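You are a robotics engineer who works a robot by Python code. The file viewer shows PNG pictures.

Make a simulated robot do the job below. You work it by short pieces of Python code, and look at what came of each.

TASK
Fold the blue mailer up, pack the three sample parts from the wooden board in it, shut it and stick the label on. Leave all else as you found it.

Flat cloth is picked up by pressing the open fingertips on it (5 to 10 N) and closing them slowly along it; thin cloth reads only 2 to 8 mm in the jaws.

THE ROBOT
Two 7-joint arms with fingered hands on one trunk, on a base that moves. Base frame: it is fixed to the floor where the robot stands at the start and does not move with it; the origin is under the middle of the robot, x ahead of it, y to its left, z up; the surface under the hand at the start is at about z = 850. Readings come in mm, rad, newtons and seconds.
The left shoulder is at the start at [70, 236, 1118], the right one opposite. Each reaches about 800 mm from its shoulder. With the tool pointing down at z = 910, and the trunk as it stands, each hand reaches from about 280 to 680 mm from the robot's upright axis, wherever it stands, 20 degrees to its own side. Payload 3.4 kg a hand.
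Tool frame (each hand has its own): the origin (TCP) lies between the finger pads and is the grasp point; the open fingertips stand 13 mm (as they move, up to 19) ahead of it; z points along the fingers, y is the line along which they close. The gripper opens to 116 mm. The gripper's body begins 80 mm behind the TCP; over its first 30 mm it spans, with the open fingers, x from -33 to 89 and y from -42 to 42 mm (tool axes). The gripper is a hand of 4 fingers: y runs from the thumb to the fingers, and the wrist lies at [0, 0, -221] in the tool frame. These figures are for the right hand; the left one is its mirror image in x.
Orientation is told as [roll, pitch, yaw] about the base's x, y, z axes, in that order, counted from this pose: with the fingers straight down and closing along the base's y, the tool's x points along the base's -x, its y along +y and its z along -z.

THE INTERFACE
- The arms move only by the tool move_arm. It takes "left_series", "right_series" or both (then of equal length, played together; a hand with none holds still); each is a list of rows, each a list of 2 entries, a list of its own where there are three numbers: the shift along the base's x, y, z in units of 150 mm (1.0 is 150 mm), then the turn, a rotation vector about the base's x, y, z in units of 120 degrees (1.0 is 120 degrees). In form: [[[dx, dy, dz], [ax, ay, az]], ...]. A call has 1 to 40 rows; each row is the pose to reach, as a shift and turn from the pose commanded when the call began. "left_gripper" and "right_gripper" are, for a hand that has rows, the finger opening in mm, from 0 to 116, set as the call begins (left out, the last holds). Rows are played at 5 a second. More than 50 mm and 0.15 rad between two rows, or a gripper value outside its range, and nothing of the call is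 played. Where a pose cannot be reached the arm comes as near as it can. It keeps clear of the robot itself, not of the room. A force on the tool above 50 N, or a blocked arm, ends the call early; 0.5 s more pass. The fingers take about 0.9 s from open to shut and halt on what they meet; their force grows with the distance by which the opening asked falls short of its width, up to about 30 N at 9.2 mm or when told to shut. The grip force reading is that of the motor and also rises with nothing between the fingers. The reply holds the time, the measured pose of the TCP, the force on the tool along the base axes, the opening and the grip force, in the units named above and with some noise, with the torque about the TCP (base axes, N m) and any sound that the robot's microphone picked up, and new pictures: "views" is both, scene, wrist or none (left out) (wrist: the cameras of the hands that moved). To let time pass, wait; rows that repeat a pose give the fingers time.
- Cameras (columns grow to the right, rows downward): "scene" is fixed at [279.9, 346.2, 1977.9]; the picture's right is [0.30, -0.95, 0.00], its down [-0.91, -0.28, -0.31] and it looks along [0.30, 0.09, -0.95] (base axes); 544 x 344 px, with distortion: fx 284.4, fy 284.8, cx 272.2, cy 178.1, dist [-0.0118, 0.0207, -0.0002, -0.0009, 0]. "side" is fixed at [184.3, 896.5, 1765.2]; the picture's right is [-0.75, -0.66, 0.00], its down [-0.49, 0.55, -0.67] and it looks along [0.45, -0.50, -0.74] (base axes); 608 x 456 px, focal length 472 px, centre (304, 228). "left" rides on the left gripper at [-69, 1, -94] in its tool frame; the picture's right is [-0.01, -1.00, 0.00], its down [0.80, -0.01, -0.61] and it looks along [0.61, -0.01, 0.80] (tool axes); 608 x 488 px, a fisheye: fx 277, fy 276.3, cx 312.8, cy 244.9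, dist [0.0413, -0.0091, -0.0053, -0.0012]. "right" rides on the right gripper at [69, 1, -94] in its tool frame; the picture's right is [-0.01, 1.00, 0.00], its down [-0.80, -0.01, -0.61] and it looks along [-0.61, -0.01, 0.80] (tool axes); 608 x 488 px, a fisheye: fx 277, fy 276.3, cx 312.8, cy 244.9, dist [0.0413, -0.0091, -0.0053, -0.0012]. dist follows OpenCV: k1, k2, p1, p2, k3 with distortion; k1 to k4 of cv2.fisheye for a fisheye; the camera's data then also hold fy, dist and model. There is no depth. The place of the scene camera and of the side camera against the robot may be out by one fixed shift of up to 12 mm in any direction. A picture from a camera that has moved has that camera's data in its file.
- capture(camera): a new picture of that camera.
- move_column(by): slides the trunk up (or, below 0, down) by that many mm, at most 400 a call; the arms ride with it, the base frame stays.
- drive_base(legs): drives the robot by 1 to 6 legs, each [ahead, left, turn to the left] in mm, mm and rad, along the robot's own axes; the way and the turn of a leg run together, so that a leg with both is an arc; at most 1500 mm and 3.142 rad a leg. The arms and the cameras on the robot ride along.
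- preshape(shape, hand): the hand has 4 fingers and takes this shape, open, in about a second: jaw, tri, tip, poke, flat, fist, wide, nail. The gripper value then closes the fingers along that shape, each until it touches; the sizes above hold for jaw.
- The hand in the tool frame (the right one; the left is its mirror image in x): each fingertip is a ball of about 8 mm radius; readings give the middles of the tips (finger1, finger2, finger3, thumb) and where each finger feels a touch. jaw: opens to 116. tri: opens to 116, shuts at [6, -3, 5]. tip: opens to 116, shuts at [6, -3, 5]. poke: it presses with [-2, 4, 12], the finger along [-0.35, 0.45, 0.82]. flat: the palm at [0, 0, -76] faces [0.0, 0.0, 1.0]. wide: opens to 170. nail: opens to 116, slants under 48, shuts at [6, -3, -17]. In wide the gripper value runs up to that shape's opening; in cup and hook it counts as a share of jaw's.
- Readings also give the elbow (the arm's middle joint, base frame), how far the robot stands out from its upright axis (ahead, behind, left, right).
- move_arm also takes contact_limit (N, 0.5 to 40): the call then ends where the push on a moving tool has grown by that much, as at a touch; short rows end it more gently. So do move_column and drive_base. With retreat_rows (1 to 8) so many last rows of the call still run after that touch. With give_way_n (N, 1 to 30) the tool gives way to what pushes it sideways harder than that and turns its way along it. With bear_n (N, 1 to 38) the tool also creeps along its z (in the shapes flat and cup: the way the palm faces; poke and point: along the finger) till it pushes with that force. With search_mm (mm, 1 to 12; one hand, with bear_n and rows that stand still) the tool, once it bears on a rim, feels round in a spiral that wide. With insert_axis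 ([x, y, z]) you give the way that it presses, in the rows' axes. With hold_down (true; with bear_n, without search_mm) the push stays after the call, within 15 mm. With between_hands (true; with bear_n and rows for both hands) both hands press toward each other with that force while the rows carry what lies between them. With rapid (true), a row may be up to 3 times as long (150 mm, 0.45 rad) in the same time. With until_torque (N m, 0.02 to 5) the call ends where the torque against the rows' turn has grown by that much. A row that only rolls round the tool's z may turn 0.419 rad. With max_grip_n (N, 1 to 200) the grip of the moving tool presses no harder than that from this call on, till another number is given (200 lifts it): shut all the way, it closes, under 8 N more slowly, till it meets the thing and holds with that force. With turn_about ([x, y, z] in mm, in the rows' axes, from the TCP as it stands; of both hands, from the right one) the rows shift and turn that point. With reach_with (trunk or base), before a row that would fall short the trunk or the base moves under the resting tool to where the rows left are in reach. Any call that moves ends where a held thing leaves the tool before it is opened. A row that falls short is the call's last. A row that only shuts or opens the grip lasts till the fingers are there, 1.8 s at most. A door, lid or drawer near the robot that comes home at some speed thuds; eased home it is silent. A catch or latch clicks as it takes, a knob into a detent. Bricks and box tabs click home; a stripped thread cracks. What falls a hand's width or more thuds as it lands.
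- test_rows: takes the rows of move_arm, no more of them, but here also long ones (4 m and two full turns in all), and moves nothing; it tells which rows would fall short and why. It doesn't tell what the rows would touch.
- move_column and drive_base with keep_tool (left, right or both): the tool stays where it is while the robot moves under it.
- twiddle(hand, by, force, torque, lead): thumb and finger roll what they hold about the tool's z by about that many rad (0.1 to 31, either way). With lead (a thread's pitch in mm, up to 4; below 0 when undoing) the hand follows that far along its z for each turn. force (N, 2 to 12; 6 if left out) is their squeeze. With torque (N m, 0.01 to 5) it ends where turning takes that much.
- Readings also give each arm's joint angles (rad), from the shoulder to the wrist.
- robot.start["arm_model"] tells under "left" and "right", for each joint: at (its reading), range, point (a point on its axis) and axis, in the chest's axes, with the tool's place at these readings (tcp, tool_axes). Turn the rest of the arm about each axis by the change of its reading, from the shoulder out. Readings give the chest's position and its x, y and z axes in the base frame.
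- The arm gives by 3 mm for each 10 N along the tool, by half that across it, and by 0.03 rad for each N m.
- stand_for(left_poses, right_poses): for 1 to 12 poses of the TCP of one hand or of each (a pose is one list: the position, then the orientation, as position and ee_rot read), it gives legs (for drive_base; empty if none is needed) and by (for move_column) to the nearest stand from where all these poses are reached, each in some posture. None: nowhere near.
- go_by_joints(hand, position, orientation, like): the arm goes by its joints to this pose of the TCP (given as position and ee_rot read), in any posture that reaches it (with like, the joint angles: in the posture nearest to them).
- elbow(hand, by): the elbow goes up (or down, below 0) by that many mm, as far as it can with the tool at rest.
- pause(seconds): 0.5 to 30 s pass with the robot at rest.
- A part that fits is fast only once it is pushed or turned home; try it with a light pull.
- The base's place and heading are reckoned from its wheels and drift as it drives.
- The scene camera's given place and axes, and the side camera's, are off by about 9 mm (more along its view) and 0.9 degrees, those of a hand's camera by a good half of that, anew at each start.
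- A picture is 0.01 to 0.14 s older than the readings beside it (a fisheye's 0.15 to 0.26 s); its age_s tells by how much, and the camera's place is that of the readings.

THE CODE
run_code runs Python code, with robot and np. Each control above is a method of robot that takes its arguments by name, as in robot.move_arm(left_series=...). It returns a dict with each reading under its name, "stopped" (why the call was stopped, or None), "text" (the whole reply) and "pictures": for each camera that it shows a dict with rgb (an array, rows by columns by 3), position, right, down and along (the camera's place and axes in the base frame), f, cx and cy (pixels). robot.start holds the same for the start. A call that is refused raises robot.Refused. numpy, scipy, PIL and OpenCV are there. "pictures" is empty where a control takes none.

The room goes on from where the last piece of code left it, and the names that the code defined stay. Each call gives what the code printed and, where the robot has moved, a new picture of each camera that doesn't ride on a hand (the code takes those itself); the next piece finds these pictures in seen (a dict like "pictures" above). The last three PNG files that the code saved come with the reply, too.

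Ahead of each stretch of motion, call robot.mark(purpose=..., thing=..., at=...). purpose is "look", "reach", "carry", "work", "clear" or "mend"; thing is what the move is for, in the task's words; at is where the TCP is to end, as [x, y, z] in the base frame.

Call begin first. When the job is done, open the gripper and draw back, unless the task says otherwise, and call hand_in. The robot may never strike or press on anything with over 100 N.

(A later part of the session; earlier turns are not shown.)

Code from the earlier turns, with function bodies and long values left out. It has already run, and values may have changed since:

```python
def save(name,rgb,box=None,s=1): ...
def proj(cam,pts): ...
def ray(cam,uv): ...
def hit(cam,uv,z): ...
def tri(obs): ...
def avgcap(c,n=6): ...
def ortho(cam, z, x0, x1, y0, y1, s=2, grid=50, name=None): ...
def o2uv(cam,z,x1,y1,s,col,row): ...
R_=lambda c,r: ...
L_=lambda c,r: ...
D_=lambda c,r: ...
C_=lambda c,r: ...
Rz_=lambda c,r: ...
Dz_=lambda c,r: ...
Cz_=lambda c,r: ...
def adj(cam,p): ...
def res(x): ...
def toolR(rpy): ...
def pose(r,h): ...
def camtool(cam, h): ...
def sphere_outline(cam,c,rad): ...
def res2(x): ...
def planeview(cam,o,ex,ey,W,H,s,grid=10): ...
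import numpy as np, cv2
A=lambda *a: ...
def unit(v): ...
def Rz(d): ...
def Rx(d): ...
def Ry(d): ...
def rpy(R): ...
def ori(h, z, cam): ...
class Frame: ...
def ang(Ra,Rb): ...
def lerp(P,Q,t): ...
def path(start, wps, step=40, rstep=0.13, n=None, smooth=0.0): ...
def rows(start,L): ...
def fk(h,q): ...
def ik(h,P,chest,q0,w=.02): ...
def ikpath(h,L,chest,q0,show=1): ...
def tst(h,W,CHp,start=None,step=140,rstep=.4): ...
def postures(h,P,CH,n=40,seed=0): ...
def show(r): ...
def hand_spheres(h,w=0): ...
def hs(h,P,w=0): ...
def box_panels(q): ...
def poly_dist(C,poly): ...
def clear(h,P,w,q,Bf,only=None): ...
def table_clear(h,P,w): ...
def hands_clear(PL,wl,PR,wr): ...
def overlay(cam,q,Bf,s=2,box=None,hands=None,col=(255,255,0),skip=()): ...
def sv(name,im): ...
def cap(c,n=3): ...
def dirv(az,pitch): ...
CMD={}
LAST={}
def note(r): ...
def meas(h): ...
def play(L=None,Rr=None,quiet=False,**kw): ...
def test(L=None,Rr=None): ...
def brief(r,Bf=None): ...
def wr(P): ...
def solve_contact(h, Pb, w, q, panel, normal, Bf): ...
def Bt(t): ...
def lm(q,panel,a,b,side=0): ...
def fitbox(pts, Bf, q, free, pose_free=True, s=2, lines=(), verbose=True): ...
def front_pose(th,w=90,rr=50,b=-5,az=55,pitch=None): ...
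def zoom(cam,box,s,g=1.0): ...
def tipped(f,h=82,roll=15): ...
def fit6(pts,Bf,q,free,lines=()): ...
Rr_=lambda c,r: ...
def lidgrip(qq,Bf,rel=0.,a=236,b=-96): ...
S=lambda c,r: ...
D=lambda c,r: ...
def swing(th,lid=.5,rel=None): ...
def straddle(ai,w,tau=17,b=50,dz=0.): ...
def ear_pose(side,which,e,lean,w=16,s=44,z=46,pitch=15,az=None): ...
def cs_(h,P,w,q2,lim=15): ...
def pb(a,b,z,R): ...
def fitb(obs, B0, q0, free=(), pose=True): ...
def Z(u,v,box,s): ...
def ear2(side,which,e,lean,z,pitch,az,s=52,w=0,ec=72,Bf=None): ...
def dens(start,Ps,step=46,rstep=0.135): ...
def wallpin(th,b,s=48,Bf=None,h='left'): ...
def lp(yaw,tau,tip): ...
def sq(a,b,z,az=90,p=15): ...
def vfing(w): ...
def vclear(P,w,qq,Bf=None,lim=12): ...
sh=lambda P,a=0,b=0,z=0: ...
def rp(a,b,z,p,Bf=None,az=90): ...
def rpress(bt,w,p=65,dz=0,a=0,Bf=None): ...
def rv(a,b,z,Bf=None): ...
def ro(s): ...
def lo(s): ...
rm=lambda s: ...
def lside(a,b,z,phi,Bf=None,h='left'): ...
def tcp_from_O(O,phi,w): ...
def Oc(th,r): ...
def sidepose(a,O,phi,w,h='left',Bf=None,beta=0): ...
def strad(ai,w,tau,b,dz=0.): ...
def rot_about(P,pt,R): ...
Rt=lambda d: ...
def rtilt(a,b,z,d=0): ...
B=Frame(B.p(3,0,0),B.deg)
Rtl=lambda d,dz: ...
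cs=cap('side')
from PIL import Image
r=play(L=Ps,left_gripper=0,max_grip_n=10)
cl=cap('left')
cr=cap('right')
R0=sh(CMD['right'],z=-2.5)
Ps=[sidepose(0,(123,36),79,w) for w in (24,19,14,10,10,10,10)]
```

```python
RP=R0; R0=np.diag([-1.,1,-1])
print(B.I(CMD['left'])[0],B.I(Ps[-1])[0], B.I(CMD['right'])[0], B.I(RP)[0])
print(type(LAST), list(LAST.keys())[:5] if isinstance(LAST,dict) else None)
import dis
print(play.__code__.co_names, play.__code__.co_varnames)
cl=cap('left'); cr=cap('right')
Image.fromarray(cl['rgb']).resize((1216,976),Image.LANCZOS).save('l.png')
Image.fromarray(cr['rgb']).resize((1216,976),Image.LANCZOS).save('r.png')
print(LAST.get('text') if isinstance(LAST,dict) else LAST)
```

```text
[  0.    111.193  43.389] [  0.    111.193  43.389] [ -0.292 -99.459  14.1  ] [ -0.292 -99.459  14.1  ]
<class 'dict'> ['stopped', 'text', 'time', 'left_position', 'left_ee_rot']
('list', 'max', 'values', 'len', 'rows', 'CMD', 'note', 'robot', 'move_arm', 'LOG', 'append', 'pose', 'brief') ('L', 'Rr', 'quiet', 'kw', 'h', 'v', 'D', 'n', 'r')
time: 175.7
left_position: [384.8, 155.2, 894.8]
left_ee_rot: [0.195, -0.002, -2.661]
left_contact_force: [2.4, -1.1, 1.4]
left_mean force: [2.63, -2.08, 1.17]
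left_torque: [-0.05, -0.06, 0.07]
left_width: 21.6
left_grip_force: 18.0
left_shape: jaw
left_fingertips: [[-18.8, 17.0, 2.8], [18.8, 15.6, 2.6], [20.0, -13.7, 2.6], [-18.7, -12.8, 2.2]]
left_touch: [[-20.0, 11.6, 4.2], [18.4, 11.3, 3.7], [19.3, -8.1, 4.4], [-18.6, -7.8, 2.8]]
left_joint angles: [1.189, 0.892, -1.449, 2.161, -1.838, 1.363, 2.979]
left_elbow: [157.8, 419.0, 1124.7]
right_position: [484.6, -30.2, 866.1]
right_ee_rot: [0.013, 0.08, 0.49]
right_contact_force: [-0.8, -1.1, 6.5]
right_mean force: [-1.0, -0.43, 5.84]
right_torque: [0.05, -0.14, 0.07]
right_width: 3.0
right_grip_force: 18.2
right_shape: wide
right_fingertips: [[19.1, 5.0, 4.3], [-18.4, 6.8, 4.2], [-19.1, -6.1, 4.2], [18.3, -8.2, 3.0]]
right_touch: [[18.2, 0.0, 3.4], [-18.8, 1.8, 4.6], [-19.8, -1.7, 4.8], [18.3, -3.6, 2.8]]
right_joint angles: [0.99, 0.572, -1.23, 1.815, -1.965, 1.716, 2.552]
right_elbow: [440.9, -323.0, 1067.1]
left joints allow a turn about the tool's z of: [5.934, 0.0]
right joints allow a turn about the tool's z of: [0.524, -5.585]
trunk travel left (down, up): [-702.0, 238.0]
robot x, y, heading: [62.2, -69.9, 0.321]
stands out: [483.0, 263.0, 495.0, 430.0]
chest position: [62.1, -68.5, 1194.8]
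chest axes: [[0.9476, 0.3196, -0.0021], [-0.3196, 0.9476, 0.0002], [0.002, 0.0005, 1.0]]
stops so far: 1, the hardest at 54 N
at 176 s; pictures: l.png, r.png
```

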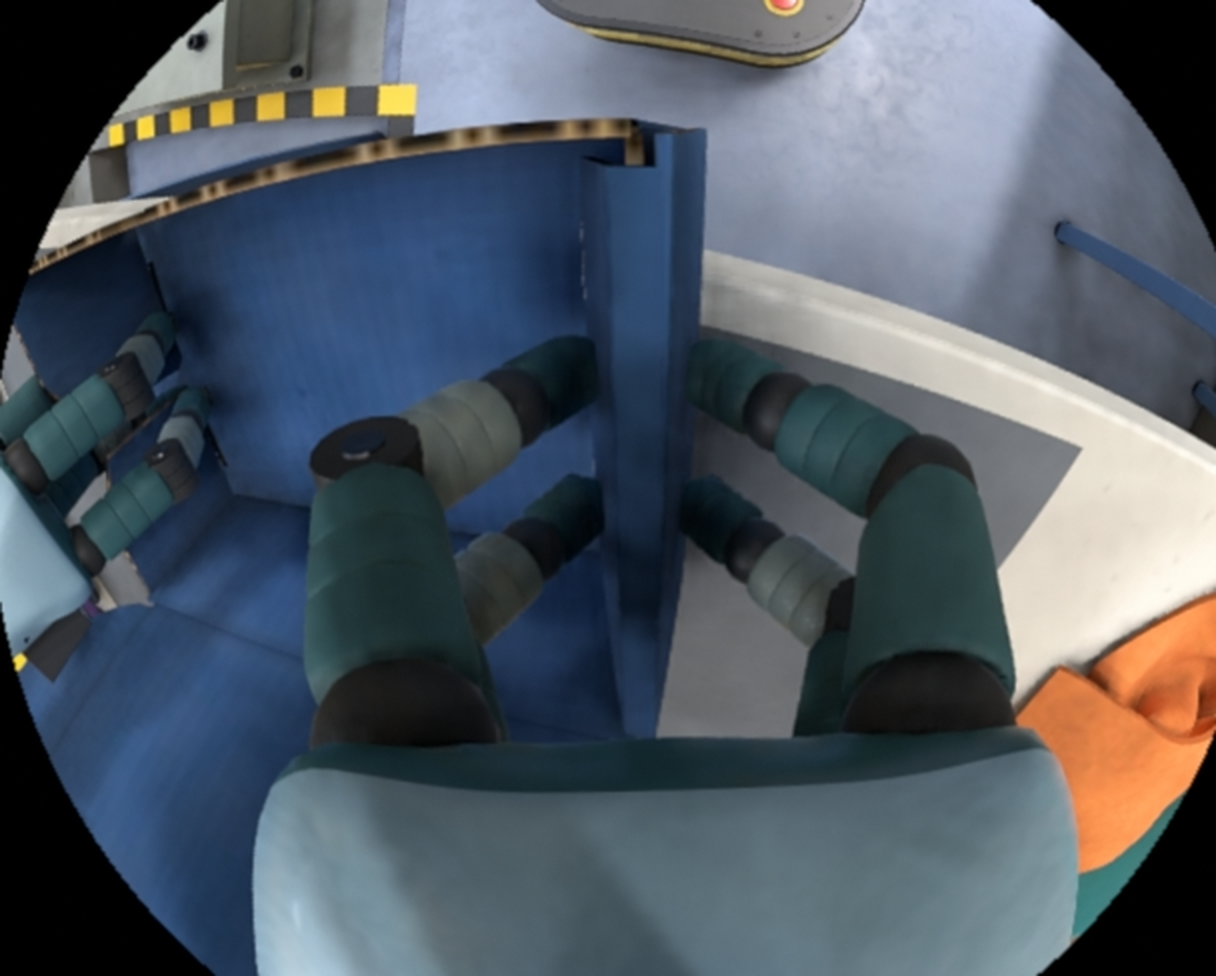

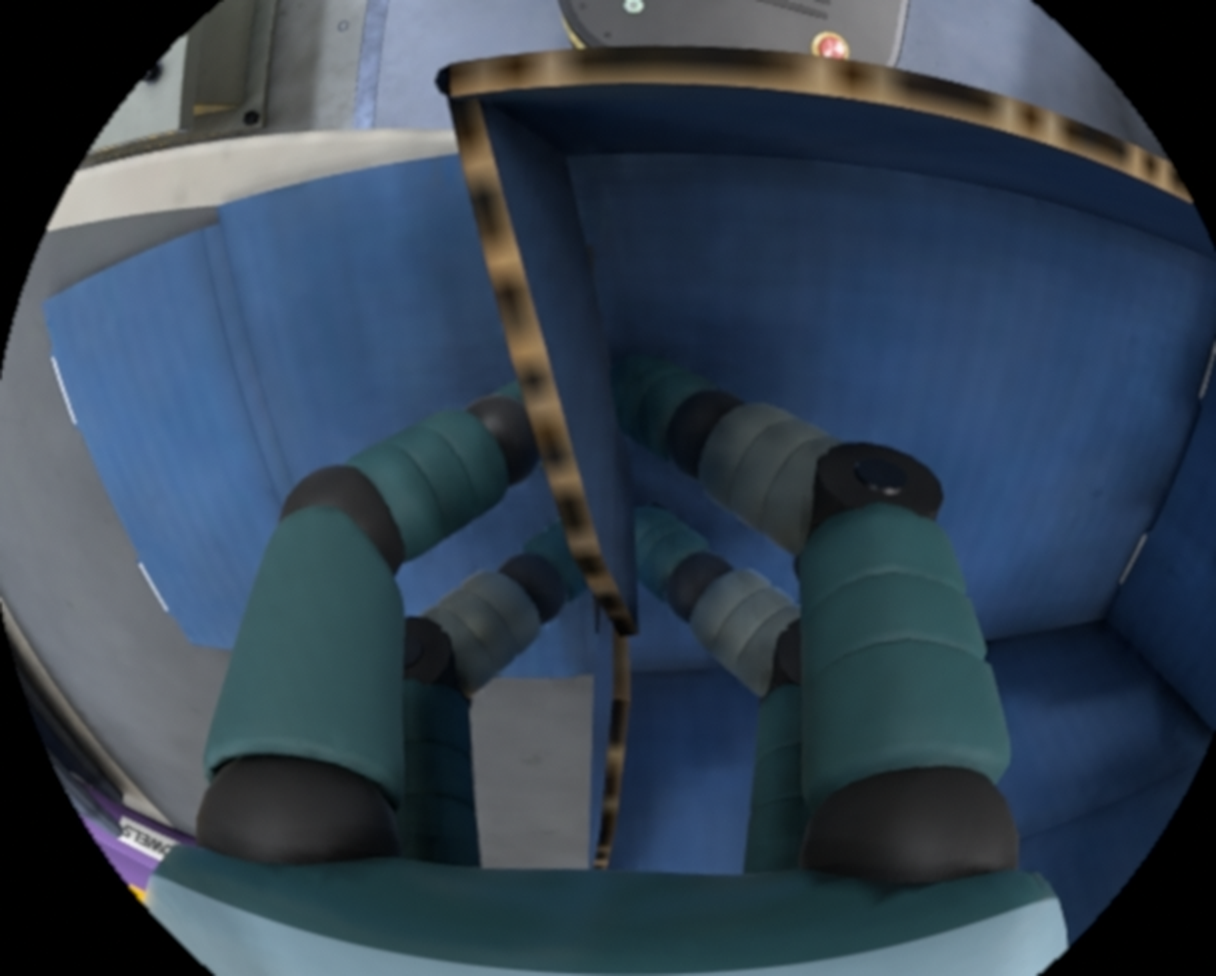

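```python
brief(LAST)
sv('z1.png',zoom(cl,(240,40,400,300),4,0.7))
sv('z2.png',zoom(cr,(500,120,608,380),4,0.6))
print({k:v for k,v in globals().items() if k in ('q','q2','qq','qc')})
for uv in [(290.5,112),(292,149)]:
    print(B.inv(hit(cl,uv,851.3+2.6)) if True else None)
for uv in [(602,197),(573,268),(561,291)]:
    print(B.inv(hit(cr,uv,851.3+2.6)))
```

```text
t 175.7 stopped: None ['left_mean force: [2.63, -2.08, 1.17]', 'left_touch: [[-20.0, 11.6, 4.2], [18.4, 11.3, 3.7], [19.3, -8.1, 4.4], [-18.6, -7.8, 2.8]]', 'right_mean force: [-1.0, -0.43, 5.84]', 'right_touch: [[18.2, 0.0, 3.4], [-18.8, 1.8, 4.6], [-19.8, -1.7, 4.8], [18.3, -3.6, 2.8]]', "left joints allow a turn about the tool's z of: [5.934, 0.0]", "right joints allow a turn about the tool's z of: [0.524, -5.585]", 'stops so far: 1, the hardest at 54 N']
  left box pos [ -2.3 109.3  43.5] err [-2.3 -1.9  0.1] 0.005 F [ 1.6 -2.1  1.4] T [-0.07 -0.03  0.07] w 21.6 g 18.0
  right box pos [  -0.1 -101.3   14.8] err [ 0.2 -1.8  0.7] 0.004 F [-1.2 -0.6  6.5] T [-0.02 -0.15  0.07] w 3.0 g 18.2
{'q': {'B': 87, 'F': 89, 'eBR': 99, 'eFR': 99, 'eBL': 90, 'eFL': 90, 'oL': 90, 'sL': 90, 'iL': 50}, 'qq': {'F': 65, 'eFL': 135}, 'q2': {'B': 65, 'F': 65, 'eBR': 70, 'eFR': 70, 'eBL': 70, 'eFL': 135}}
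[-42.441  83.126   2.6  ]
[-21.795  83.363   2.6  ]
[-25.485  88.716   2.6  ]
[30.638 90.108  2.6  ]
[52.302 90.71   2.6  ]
at 176 s; pictures: z1.png, z2.png
```

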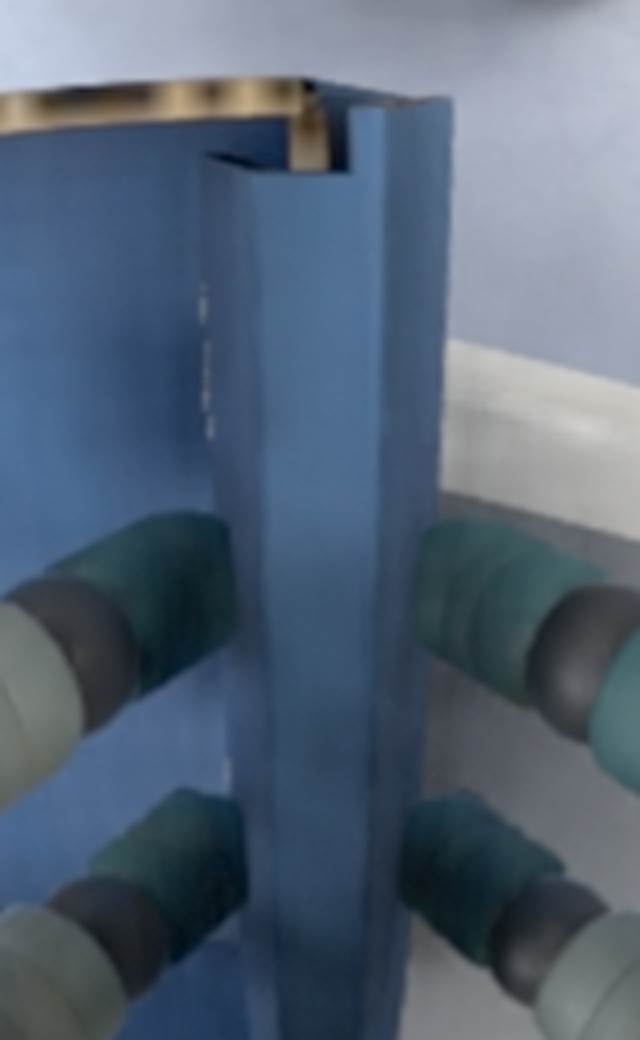

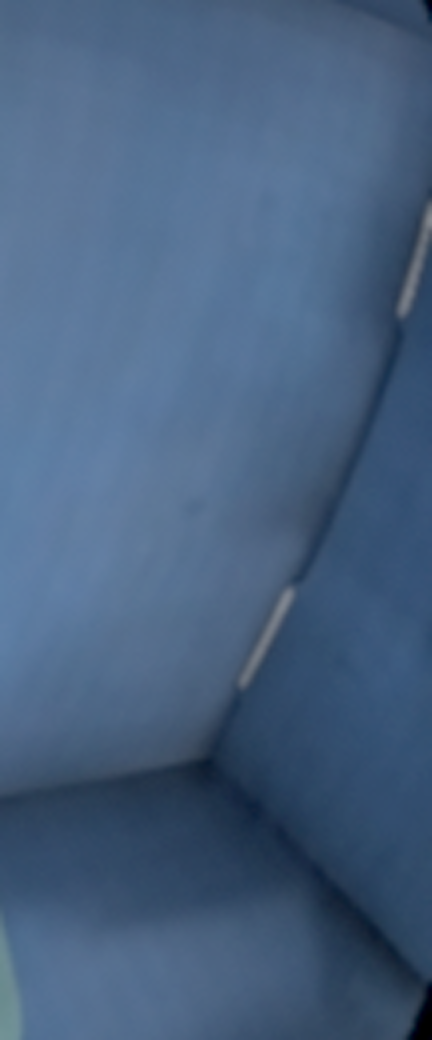

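```python
Ps=[sidepose(0,(123,36),79,10)]*5
robot.mark(purpose='work',thing='left inner wall of the blue mailer',at=Ps[-1][0].round(0).tolist())
r=play(L=Ps,left_gripper=0,max_grip_n=32)
print([l for l in r['text'].split('\n') if 'sound' in l or 'click' in l or 'left_fingertips' in l])
cl=cap('left'); cr=cap('right')
sv('z1.png',zoom(cl,(240,40,400,300),4,0.7))
sv('z2.png',zoom(cr,(500,120,608,380),4,0.6))
```

```text
t 177.1 stopped: None ['left_mean force: [2.06, -2.38, 0.61]', 'left_touch: [[-19.1, 10.8, 3.5], [18.4, 10.4, 3.6], [19.7, -8.7, 3.8], [-18.1, -8.1, 3.2]]', 'right_mean force: [-0.44, -0.66, 6.76]', 'right_touch: [[17.5, 0.0, 2.6], [-18.8, 1.6, 5.3], [-20.0, -2.0, 4.6], [19.2, -2.4, 3.9]]', "left joints allow a turn about the tool's z of: [5.934, 0.0]", 'stops so far: 1, the hardest at 54 N']
  left box pos [ -2.4 109.3  43.5] err [-2.4 -1.9  0.1] 0.006 F [ 0.3 -3.2  0.3] T [-0.05 -0.05  0.05] w 21.5 g 29.7
  right box pos [  -0.1 -101.1   14.8] err [ 0.1 -1.7  0.7] 0.004 F [-1.2 -1.   6.8] T [ 0.01 -0.16  0.07] w 3.0 g 18.1
['left_fingertips: [[-18.8, 15.3, 3.1], [18.5, 15.2, 3.2], [20.0, -13.7, 2.6], [-18.7, -12.8, 2.2]]']
at 177 s; pictures: scene, side, z1.png, z2.png
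```

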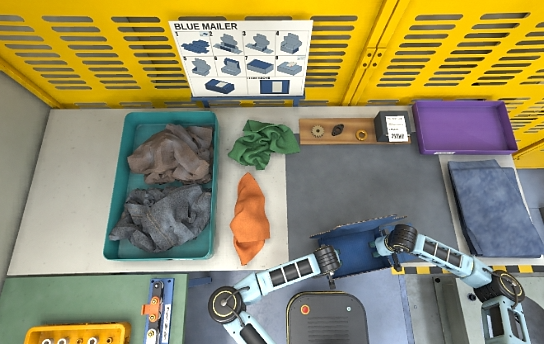

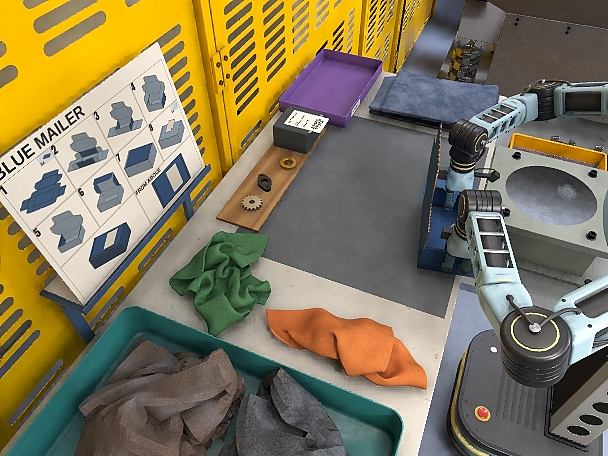

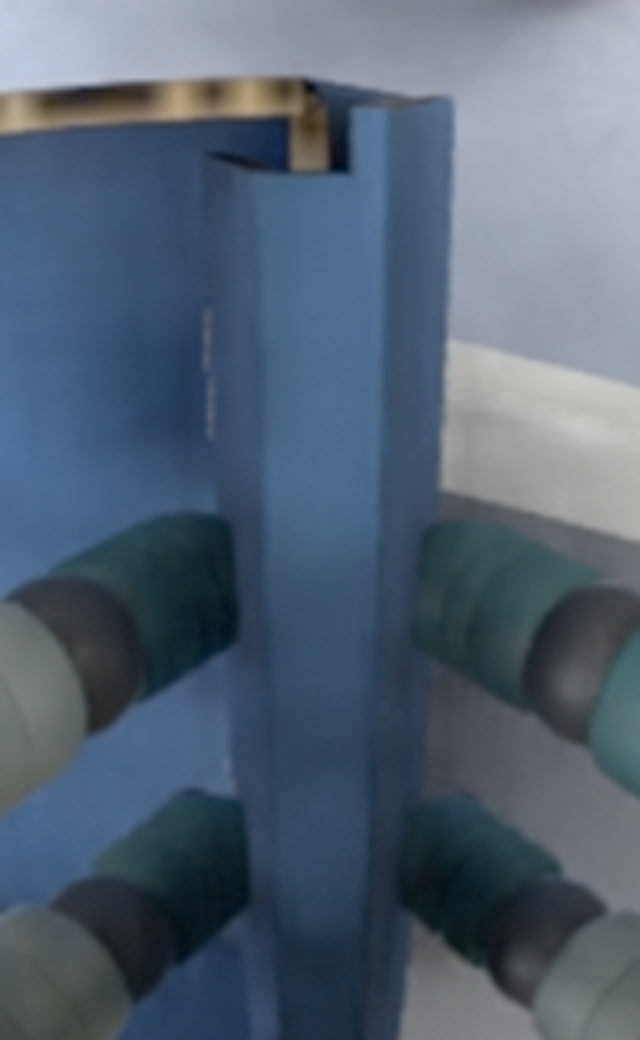

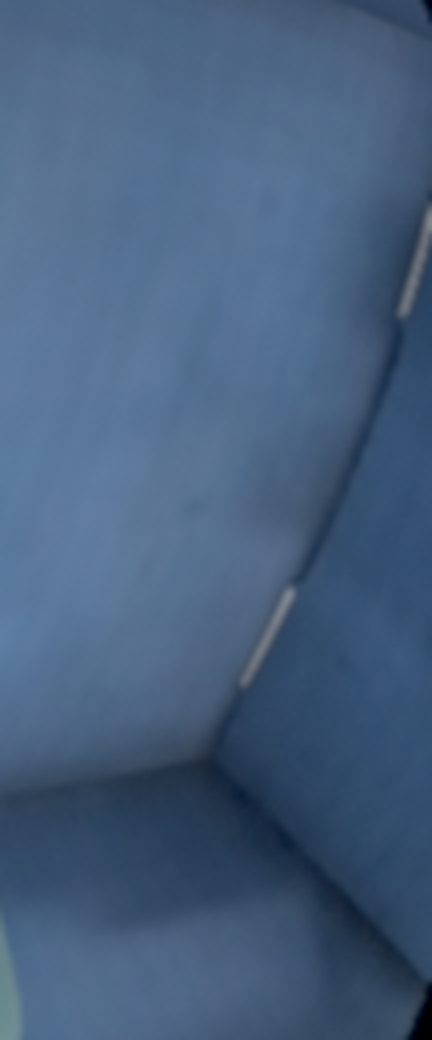

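```python
Ps=[sidepose(0,(123.5,36-0.14*(79-p)*0+0.0),p,10) for p in (77,75,73,71,69,67,67,67,67)]
print([B.I(P)[0].round(1) for P in Ps[::2]])
print(test(L=Ps))
robot.mark(purpose='work',thing='left inner wall of the blue mailer',at=Ps[-1][0].round(0).tolist())
r=play(L=Ps,left_gripper=0,max_grip_n=26)
print([l for l in r['text'].split('\n') if 'sound' in l or 'click' in l or 'left_fingertips' in l])
cl=cap('left'); cr=cap('right')
sv('z1.png',zoom(cl,(240,40,400,300),4,0.7))
sv('z2.png',zoom(cr,(500,120,608,380),4,0.6))
```

```text
[array([ -0. , 112. ,  43.8]), array([ -0. , 112.5,  44.6]), array([ -0. , 113.2,  45.3]), array([  0. , 113.5,  45.7]), array([  0. , 113.5,  45.7])]
9 rows: every row is in reach
None
t 179.0 stopped: None ['left_mean force: [-0.92, 1.25, -0.25]', 'left_touch: [[-18.4, 5.9, 0.1], [18.6, 5.8, -0.6], [18.7, -5.4, 3.4], [-17.4, -5.8, 2.4]]', 'right_mean force: [0.42, -0.99, 6.67]', 'right_touch: [[17.7, 0.1, 2.9], [-18.8, 1.6, 5.3], [-19.9, -2.2, 3.7], [19.0, -3.0, 2.4]]', "left joints allow a turn about the tool's z of: [5.76, -0.175]", 'stops so far: 1, the hardest at 54 N']
  left box pos [  1.8 112.3  45.6] err [ 1.8 -1.2 -0.1] 0.007 F [0.8 0.8 1.1] T [ 0.26 -0.01  0.  ] w 19.0 g 25.9
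  right box pos [   1.  -100.2   15.3] err [ 1.3 -0.7  1.2] 0.0 F [-0.2  0.   6.8] T [-0.01 -0.07  0.01] w 3.9 g 18.2
['left_fingertips: [[-19.0, 10.8, 2.1], [19.2, 10.9, 1.6], [18.9, -9.9, 1.5], [-18.2, -8.7, 0.0]]']
at 179 s; pictures: scene, side, z1.png, z2.png
```

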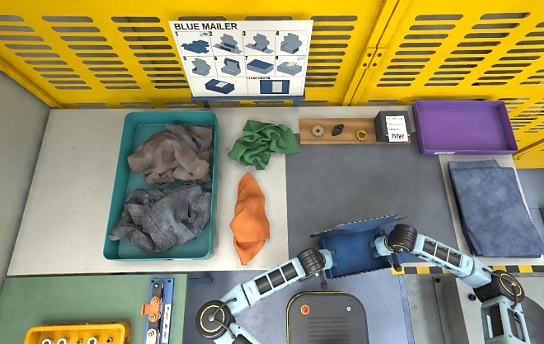

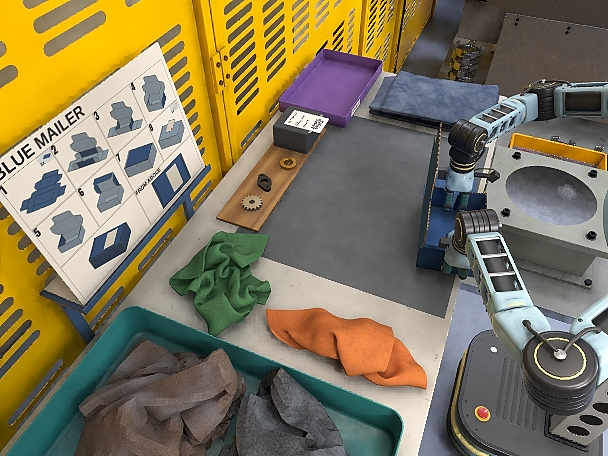

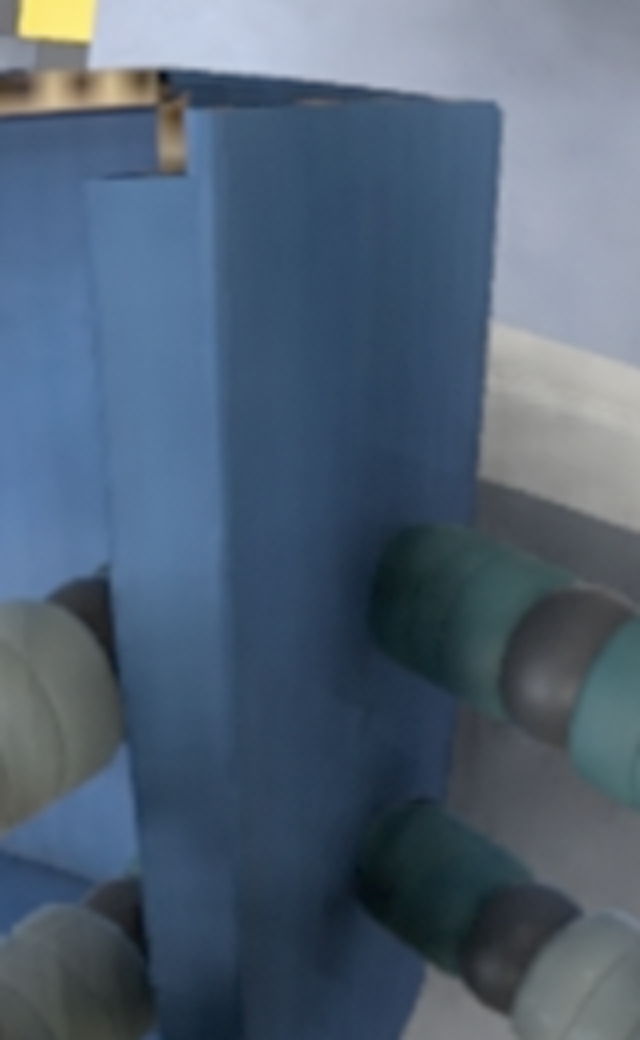

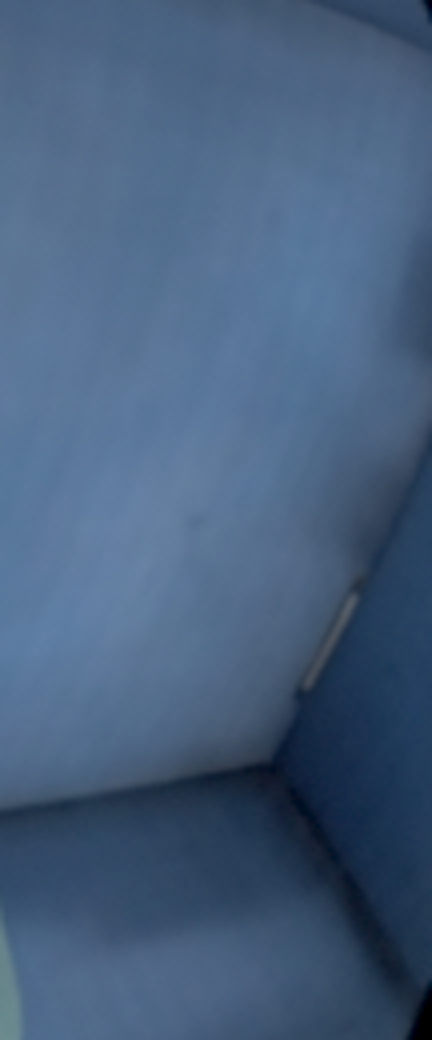

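```python
print(r['text'])
for uv in [(500+353/4,120+595/4),(500+307/4,120+688/4),(500+275/4,120+768/4)]:
    print(B.inv(hit(cr,uv,851.3+2.6)))
sv('z2.png',zoom(cr,(548,240,608,330),10,0.6))
Image.fromarray(cl['rgb']).resize((1216,976),Image.LANCZOS).save('l.png')
```

```text
time: 179.0
left_position: [387.0, 159.7, 896.9]
left_ee_rot: [0.395, 0.001, -2.655]
left_contact_force: [0.3, 1.1, 1.1]
left_mean force: [-0.92, 1.25, -0.25]
left_torque: [0.24, 0.11, 0.0]
left_width: 19.0
left_grip_force: 25.9
left_shape: jaw
left_fingertips: [[-19.0, 10.8, 2.1], [19.2, 10.9, 1.6], [18.9, -9.9, 1.5], [-18.2, -8.7, 0.0]]
left_touch: [[-18.4, 5.9, 0.1], [18.6, 5.8, -0.6], [18.7, -5.4, 3.4], [-17.4, -5.8, 2.4]]
left_joint angles: [1.101, 1.052, -1.398, 2.204, -1.785, 1.136, 2.845]
left_elbow: [117.6, 434.0, 1126.5]
right_position: [485.1, -28.7, 866.6]
right_ee_rot: [0.012, 0.083, 0.487]
right_contact_force: [-0.2, -0.1, 6.8]
right_mean force: [0.42, -0.99, 6.67]
right_torque: [0.02, -0.07, 0.01]
right_width: 3.9
right_grip_force: 18.2
right_shape: wide
right_fingertips: [[18.8, 5.2, 3.2], [-17.9, 6.0, 4.0], [-19.4, -6.5, 3.1], [18.3, -8.2, 3.0]]
right_touch: [[17.7, 0.1, 2.9], [-18.8, 1.6, 5.3], [-19.9, -2.2, 3.7], [19.0, -3.0, 2.4]]
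right_joint angles: [0.99, 0.571, -1.23, 1.813, -1.963, 1.716, 2.55]
right_elbow: [440.9, -323.0, 1067.1]
left joints allow a turn about the tool's z of: [5.76, -0.175]
trunk travel left (down, up): [-702.0, 238.0]
robot x, y, heading: [62.2, -69.9, 0.321]
stands out: [484.0, 263.0, 525.0, 429.0]
chest position: [61.3, -67.5, 1195.0]
chest axes: [[0.9475, 0.3196, -0.0019], [-0.3196, 0.9475, -0.0007], [0.0016, 0.0013, 1.0]]
stops so far: 1, the hardest at 54 N
[ 31.439 113.914   2.6  ]
[ 54.614 115.988   2.6  ]
[ 77.949 123.421   2.6  ]
at 179 s; pictures: z2.png, l.png
```

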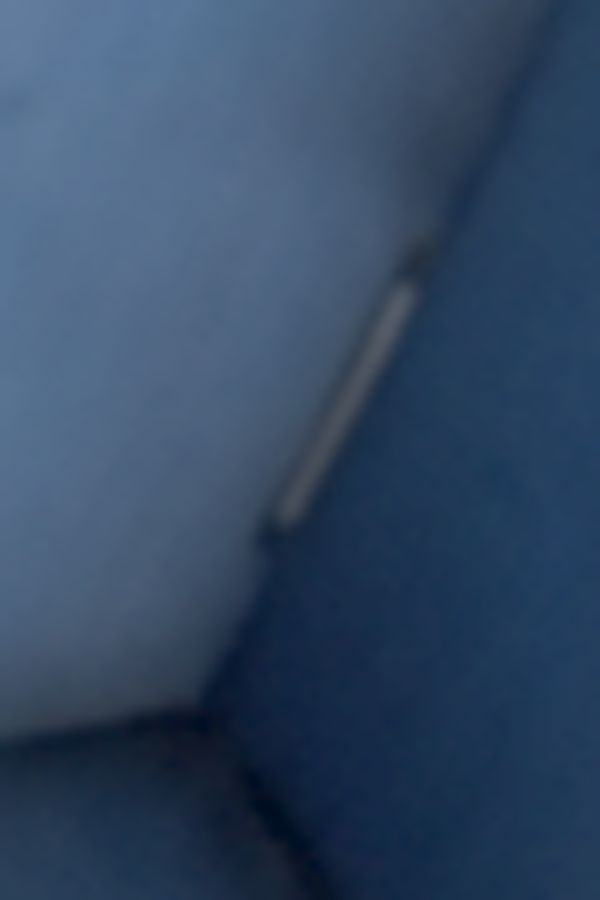

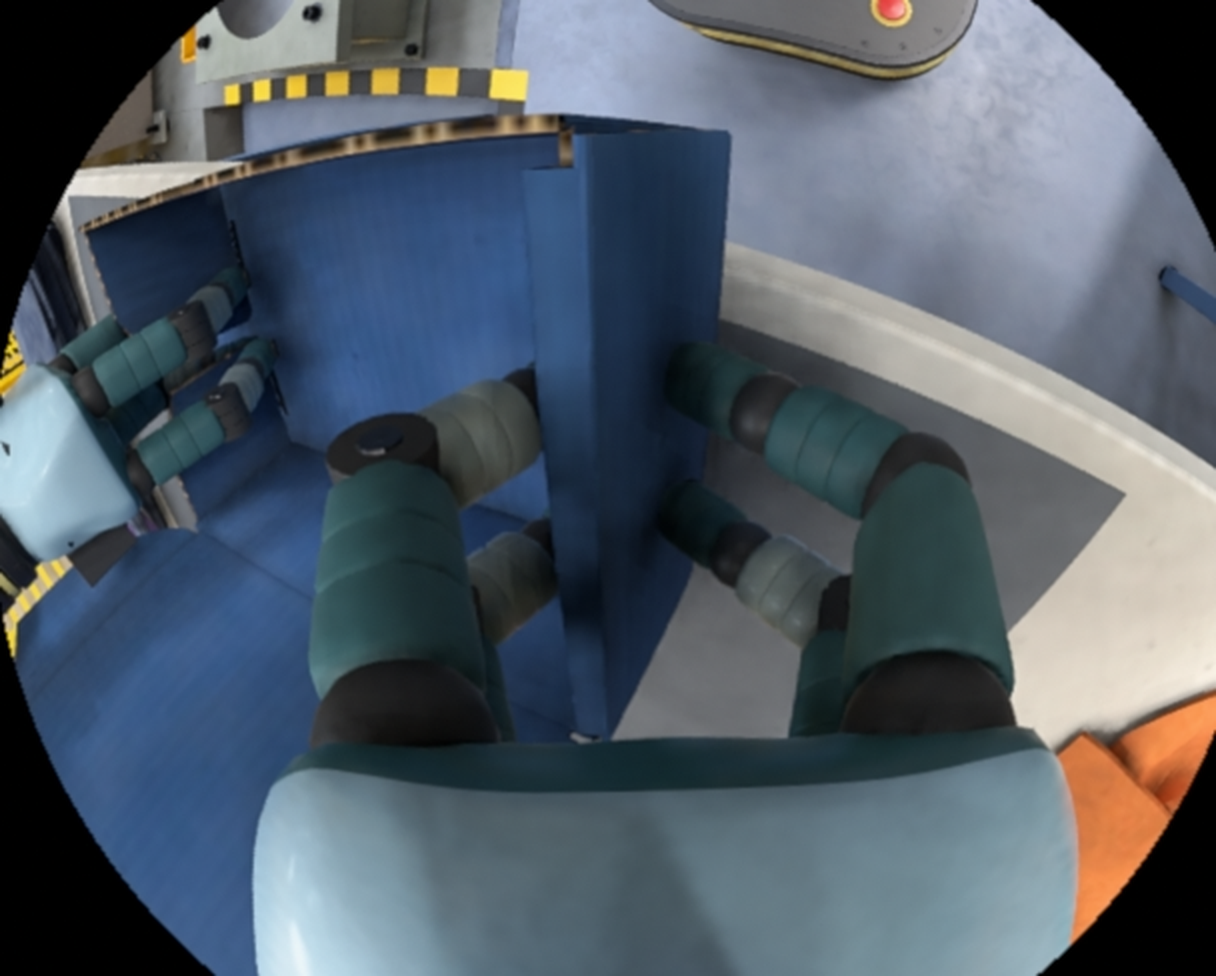

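```python
Ps=[sidepose(0,(123,z),p,10) for p,z in ((69,35),(72,34),(75,33),(78,32),(79,31),(79,31),(79,31))]
robot.mark(purpose='work',thing='left inner wall tabs of the blue mailer',at=Ps[-1][0].round(0).tolist())
r=play(L=Ps)
print([l for l in r['text'].split('\n') if 'sound' in l or 'click' in l or 'left_fingertips' in l], [k for k in r if 'sound' in k])
cl=cap('left'); cr=cap('right')
sv('z1.png',zoom(cl,(240,40,400,300),4,0.7))
sv('z2.png',zoom(cr,(548,240,608,330),10,0.6))
```

```text
t 180.5 stopped: None ['left_mean force: [-1.42, 5.65, 7.98]', 'left_touch: [[-19.1, 5.4, -0.6], [18.7, 5.4, 0.2], [18.9, -4.2, 2.0], [-18.4, -4.7, 1.0]]', 'right_mean force: [1.08, -1.62, 6.61]', 'right_touch: [[17.7, 0.0, 2.9], [-18.0, 1.5, 3.6], [-19.2, -2.6, 5.1], [19.0, -2.4, 3.6]]', "left joints allow a turn about the tool's z of: [5.934, 0.0]", 'stops so far: 1, the hardest at 54 N']
  left box pos [  0.2 112.1  40. ] err [0.2 0.9 1.6] 0.006 F [1.7 4.7 8.7] T [0.07 0.02 0.05] w 19.2 g 26.2
  right box pos [   0.9 -100.4   15.1] err [ 1.2 -1.   1. ] 0.003 F [ 0.7 -3.3  5.9] T [-0.08 -0.08  0.  ] w 3.9 g 17.7
['left_fingertips: [[-18.7, 10.1, 1.1], [19.0, 9.5, 1.3], [18.9, -9.9, 1.5], [-18.5, -9.6, 2.0]]'] []
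at 181 s; pictures: scene, side, z1.png, z2.png
```

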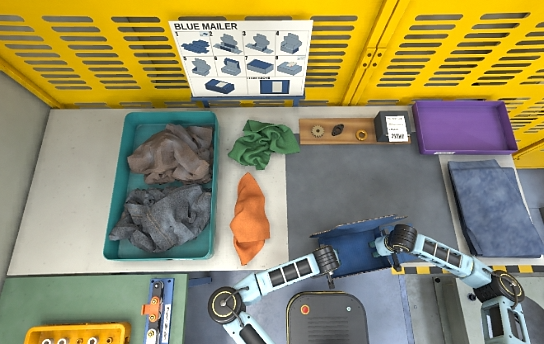

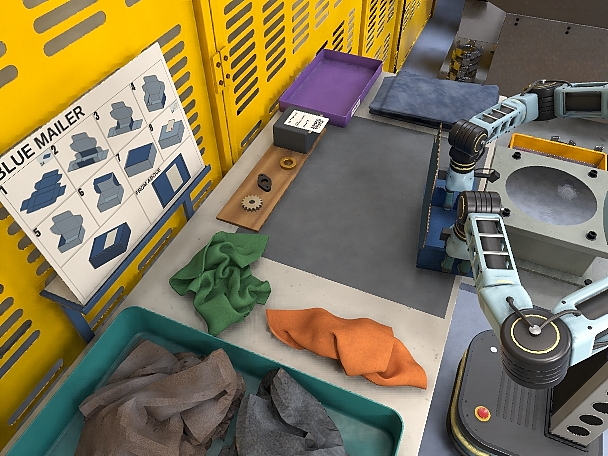

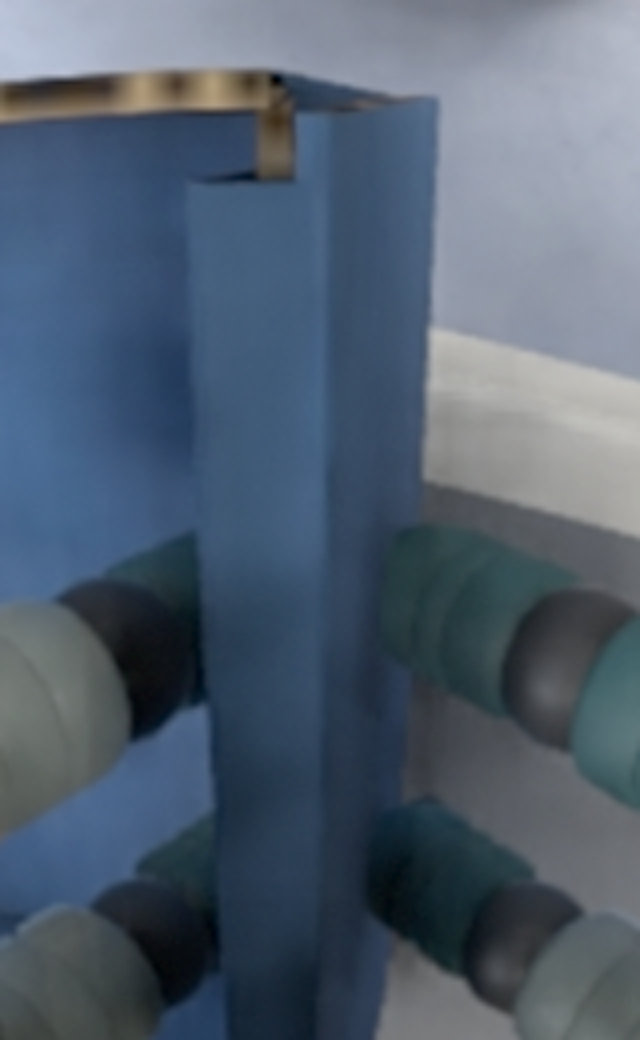

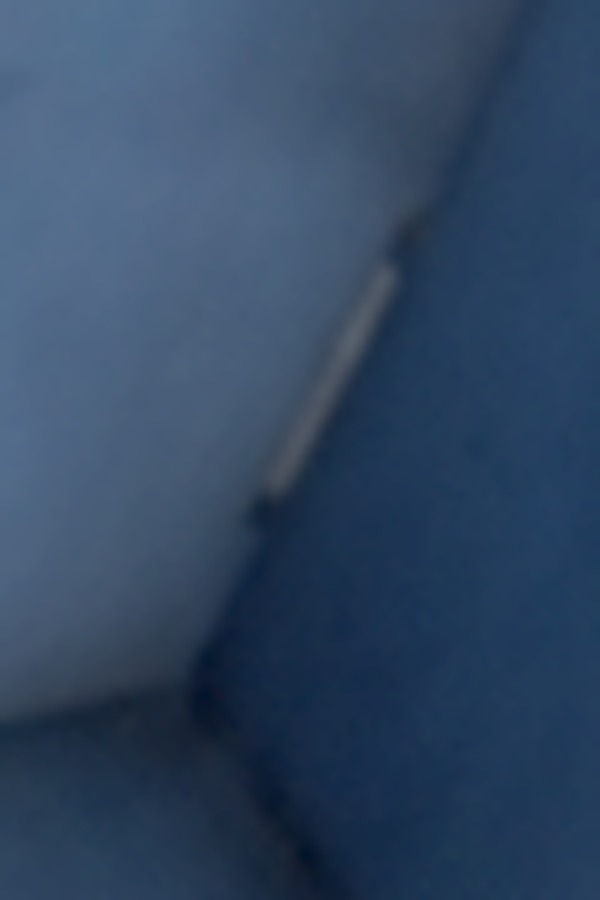

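```python
cr=cap('right',16); cl=cap('left',8)
# rectified view onto plane z=2.6 and onto plane b=105.5
def rect(cam,f,u0,u1,v0,v1,s):
    U,V=np.meshgrid(np.arange(u0,u1,1/s),np.arange(v0,v1,1/s))
    pts=np.array([f(u,v) for u,v in zip(U.ravel(),V.ravel())])
    uv=np.array(proj(cam,pts)).reshape(U.shape+(2,)).astype(np.float32)
    return cv2.remap(cam['rgb'].astype(np.float32),uv[...,0],uv[...,1],cv2.INTER_CUBIC)
im=rect(cr,lambda u,v:B.p(u,105.5,-v),10,80,-14,8,6)
im=np.clip((im/110)**0.8*255,0,255).astype(np.uint8)
sv('z2.png',cv2.resize(im,None,fx=3,fy=3,interpolation=cv2.INTER_CUBIC))
im2=rect(cr,lambda u,v:B.p(u,105.5,-v),10,80,-14,8,2)
for a0,a1 in ((14,24),(28,30),(36,46),(53,55),(58,66)):
    print(a0,a1,np.round(im2[:,int((a0-10)*2):int((a1-10)*2),0].mean(1)).astype(int))
print(np.arange(-14,8,.5)*-1)
sv('z1.png',zoom(cl,(50,110,140,260),7,0.6))
```

```text
code129:9: RuntimeWarning: invalid value encountered in power
  im=np.clip((im/110)**0.8*255,0,255).astype(np.uint8)
code129:9: RuntimeWarning: invalid value encountered in cast
  im=np.clip((im/110)**0.8*255,0,255).astype(np.uint8)
14 24 [10 10 11 11 11 11 11 10 10 10 10 10 10 10 10  9  8  8  9 11 13 14 16 16 17 18 18 18 19 20 20 21 21 21 21 21 21 22 22 22 22 22 22 22]
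28 30 [10 10 10 10  9  9  9  8  8  9  8  8  8  8  8  7  7  7  8  8  9 10 14 19 22 24 25 25 26 26 26 27 27 27 27 28 29 29 30 30 30 30 30 29]
36 46 [ 7  7  7  7  7  7  7  7  7  6  6  6  6  6  5  5  7 13 22 31 34 33 28 24 23 23 24 25 26 26 27 27 27 28 28 28 29 29 29 30 30 30 30 30]
53 55 [ 5  5  5  5  5  5  4  5  5  5  5  4  4  3  3  3  3  3  3  3  4  7 11 15 18 20 20 21 22 24 24 25 26 26 27 28 28 29 29 29 29 29 29 29]
58 66 [ 4  4  4  4  3  3  3  3  3  3  3  3  2  2  2  3  5  8 10 12 14 14 15 16 17 18 19 20 21 21 22 23 23 24 24 25 26 26 27 27 27 27 28 28]
[14.  13.5 13.  12.5 12.  11.5 11.  10.5 10.   9.5  9.   8.5  8.   7.5  7.   6.5  6.   5.5  5.   4.5  4.   3.5  3.   2.5  2.   1.5  1.   0.5 -0.
 -0.5 -1.  -1.5 -2.  -2.5 -3.  -3.5 -4.  -4.5 -5.  -5.5 -6.  -6.5 -7.  -7.5]
at 181 s; pictures: z2.png, z1.png
```

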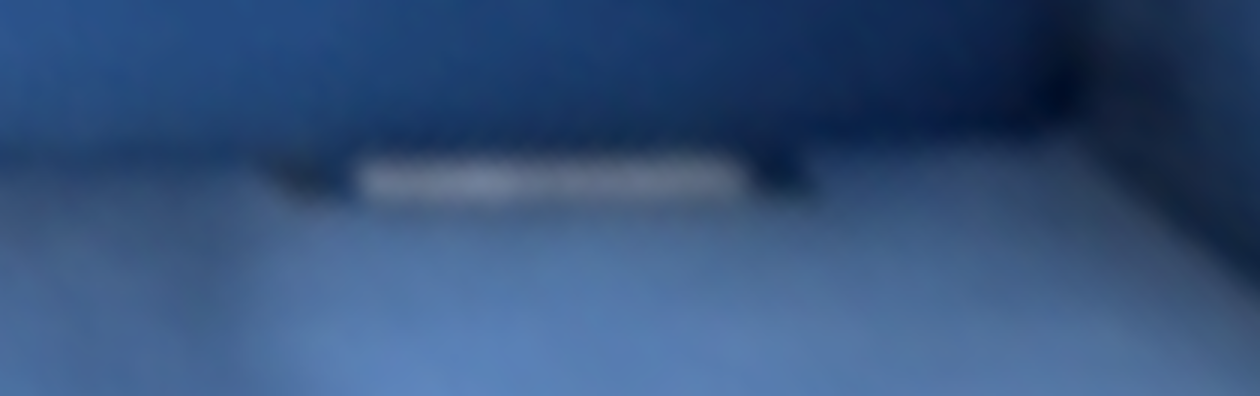

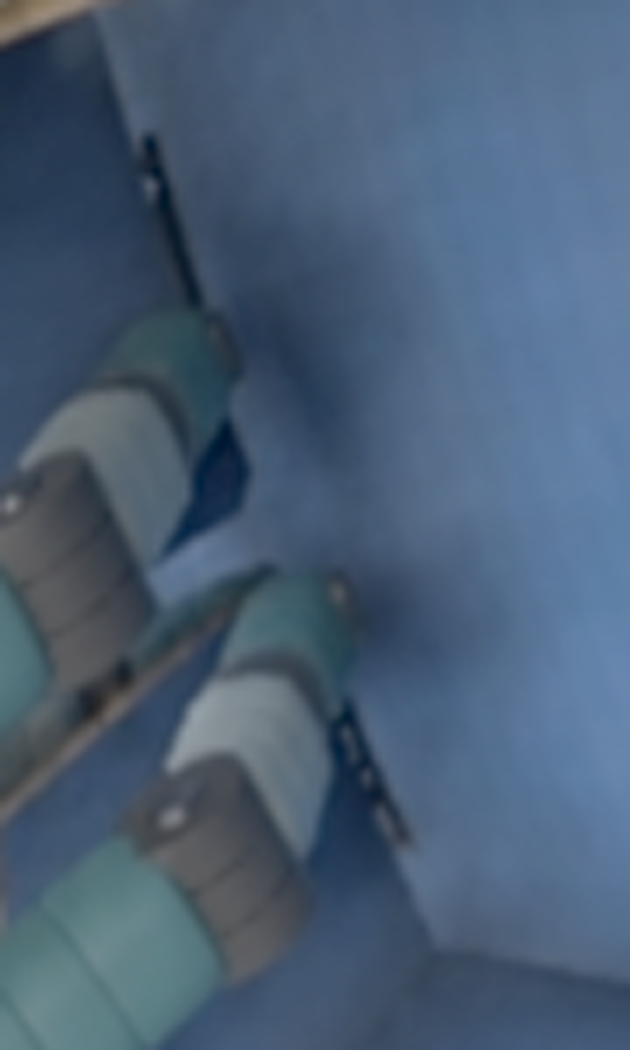

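```python
Ps=[sidepose(0,(123.7,z),79,10) for z in (31,28,25,22,20,18,18,18)]
robot.mark(purpose='work',thing='left inner wall tabs of the blue mailer',at=Ps[-1][0].round(0).tolist())
r=play(L=Ps,left_gripper=0,max_grip_n=10)
print([l for l in r['text'].split('\n') if 'sound' in l or 'click' in l or 'left_fingertips' in l], [k for k in r if 'sound' in k])
cr=cap('right',10); cl=cap('left')
def tabview(cam,bpl=105.5,a0=10,a1=80,Bf=None,gain=110):
    Bf=Bf or B
    im=rect(cam,lambda u,v:Bf.p(u,bpl,-v),a0,a1,-14,8,6)
    im=np.clip((np.clip(im,0,None)/gain)**0.8*255,0,255).astype(np.uint8)
    return cv2.resize(im,None,fx=3,fy=3,interpolation=cv2.INTER_CUBIC)
sv('z2.png',tabview(cr))
Image.fromarray(cl['rgb']).resize((1216,976),Image.LANCZOS).save('l.png')
```

```text
t 182.5 stopped: None ['left_mean force: [-1.67, 3.91, 7.8]', 'left_touch: [[-19.0, 4.9, -0.6], [19.2, 5.7, -0.2], [18.6, -5.7, 2.7], [-17.5, -6.4, 3.1]]', 'right_mean force: [0.71, -1.43, 5.94]', 'right_touch: [[17.8, -0.6, 2.8], [-17.4, 2.9, 4.3], [-20.4, -2.1, 4.7], [19.6, -2.8, 2.6]]', "left joints allow a turn about the tool's z of: [5.934, 0.0]", 'heard: click, click', 'stops so far: 1, the hardest at 54 N']
  left box pos [  1.4 110.4  27.8] err [ 1.4 -1.5  2.4] 0.008 F [0.2 3.8 6.6] T [ 0.04 -0.    0.04] w 19.7 g 9.9
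  right box pos [   0.9 -100.5   15.1] err [ 1.1 -1.1  1. ] 0.003 F [ 0.5 -2.2  6.3] T [-0.08 -0.08  0.  ] w 3.2 g 18.3
['left_fingertips: [[-18.7, 11.0, 1.1], [19.0, 10.7, 1.2], [19.3, -11.2, 1.8], [-17.7, -12.2, 1.9]]', 'heard: click, click'] []
at 183 s; pictures: scene, side, z2.png, l.png
```

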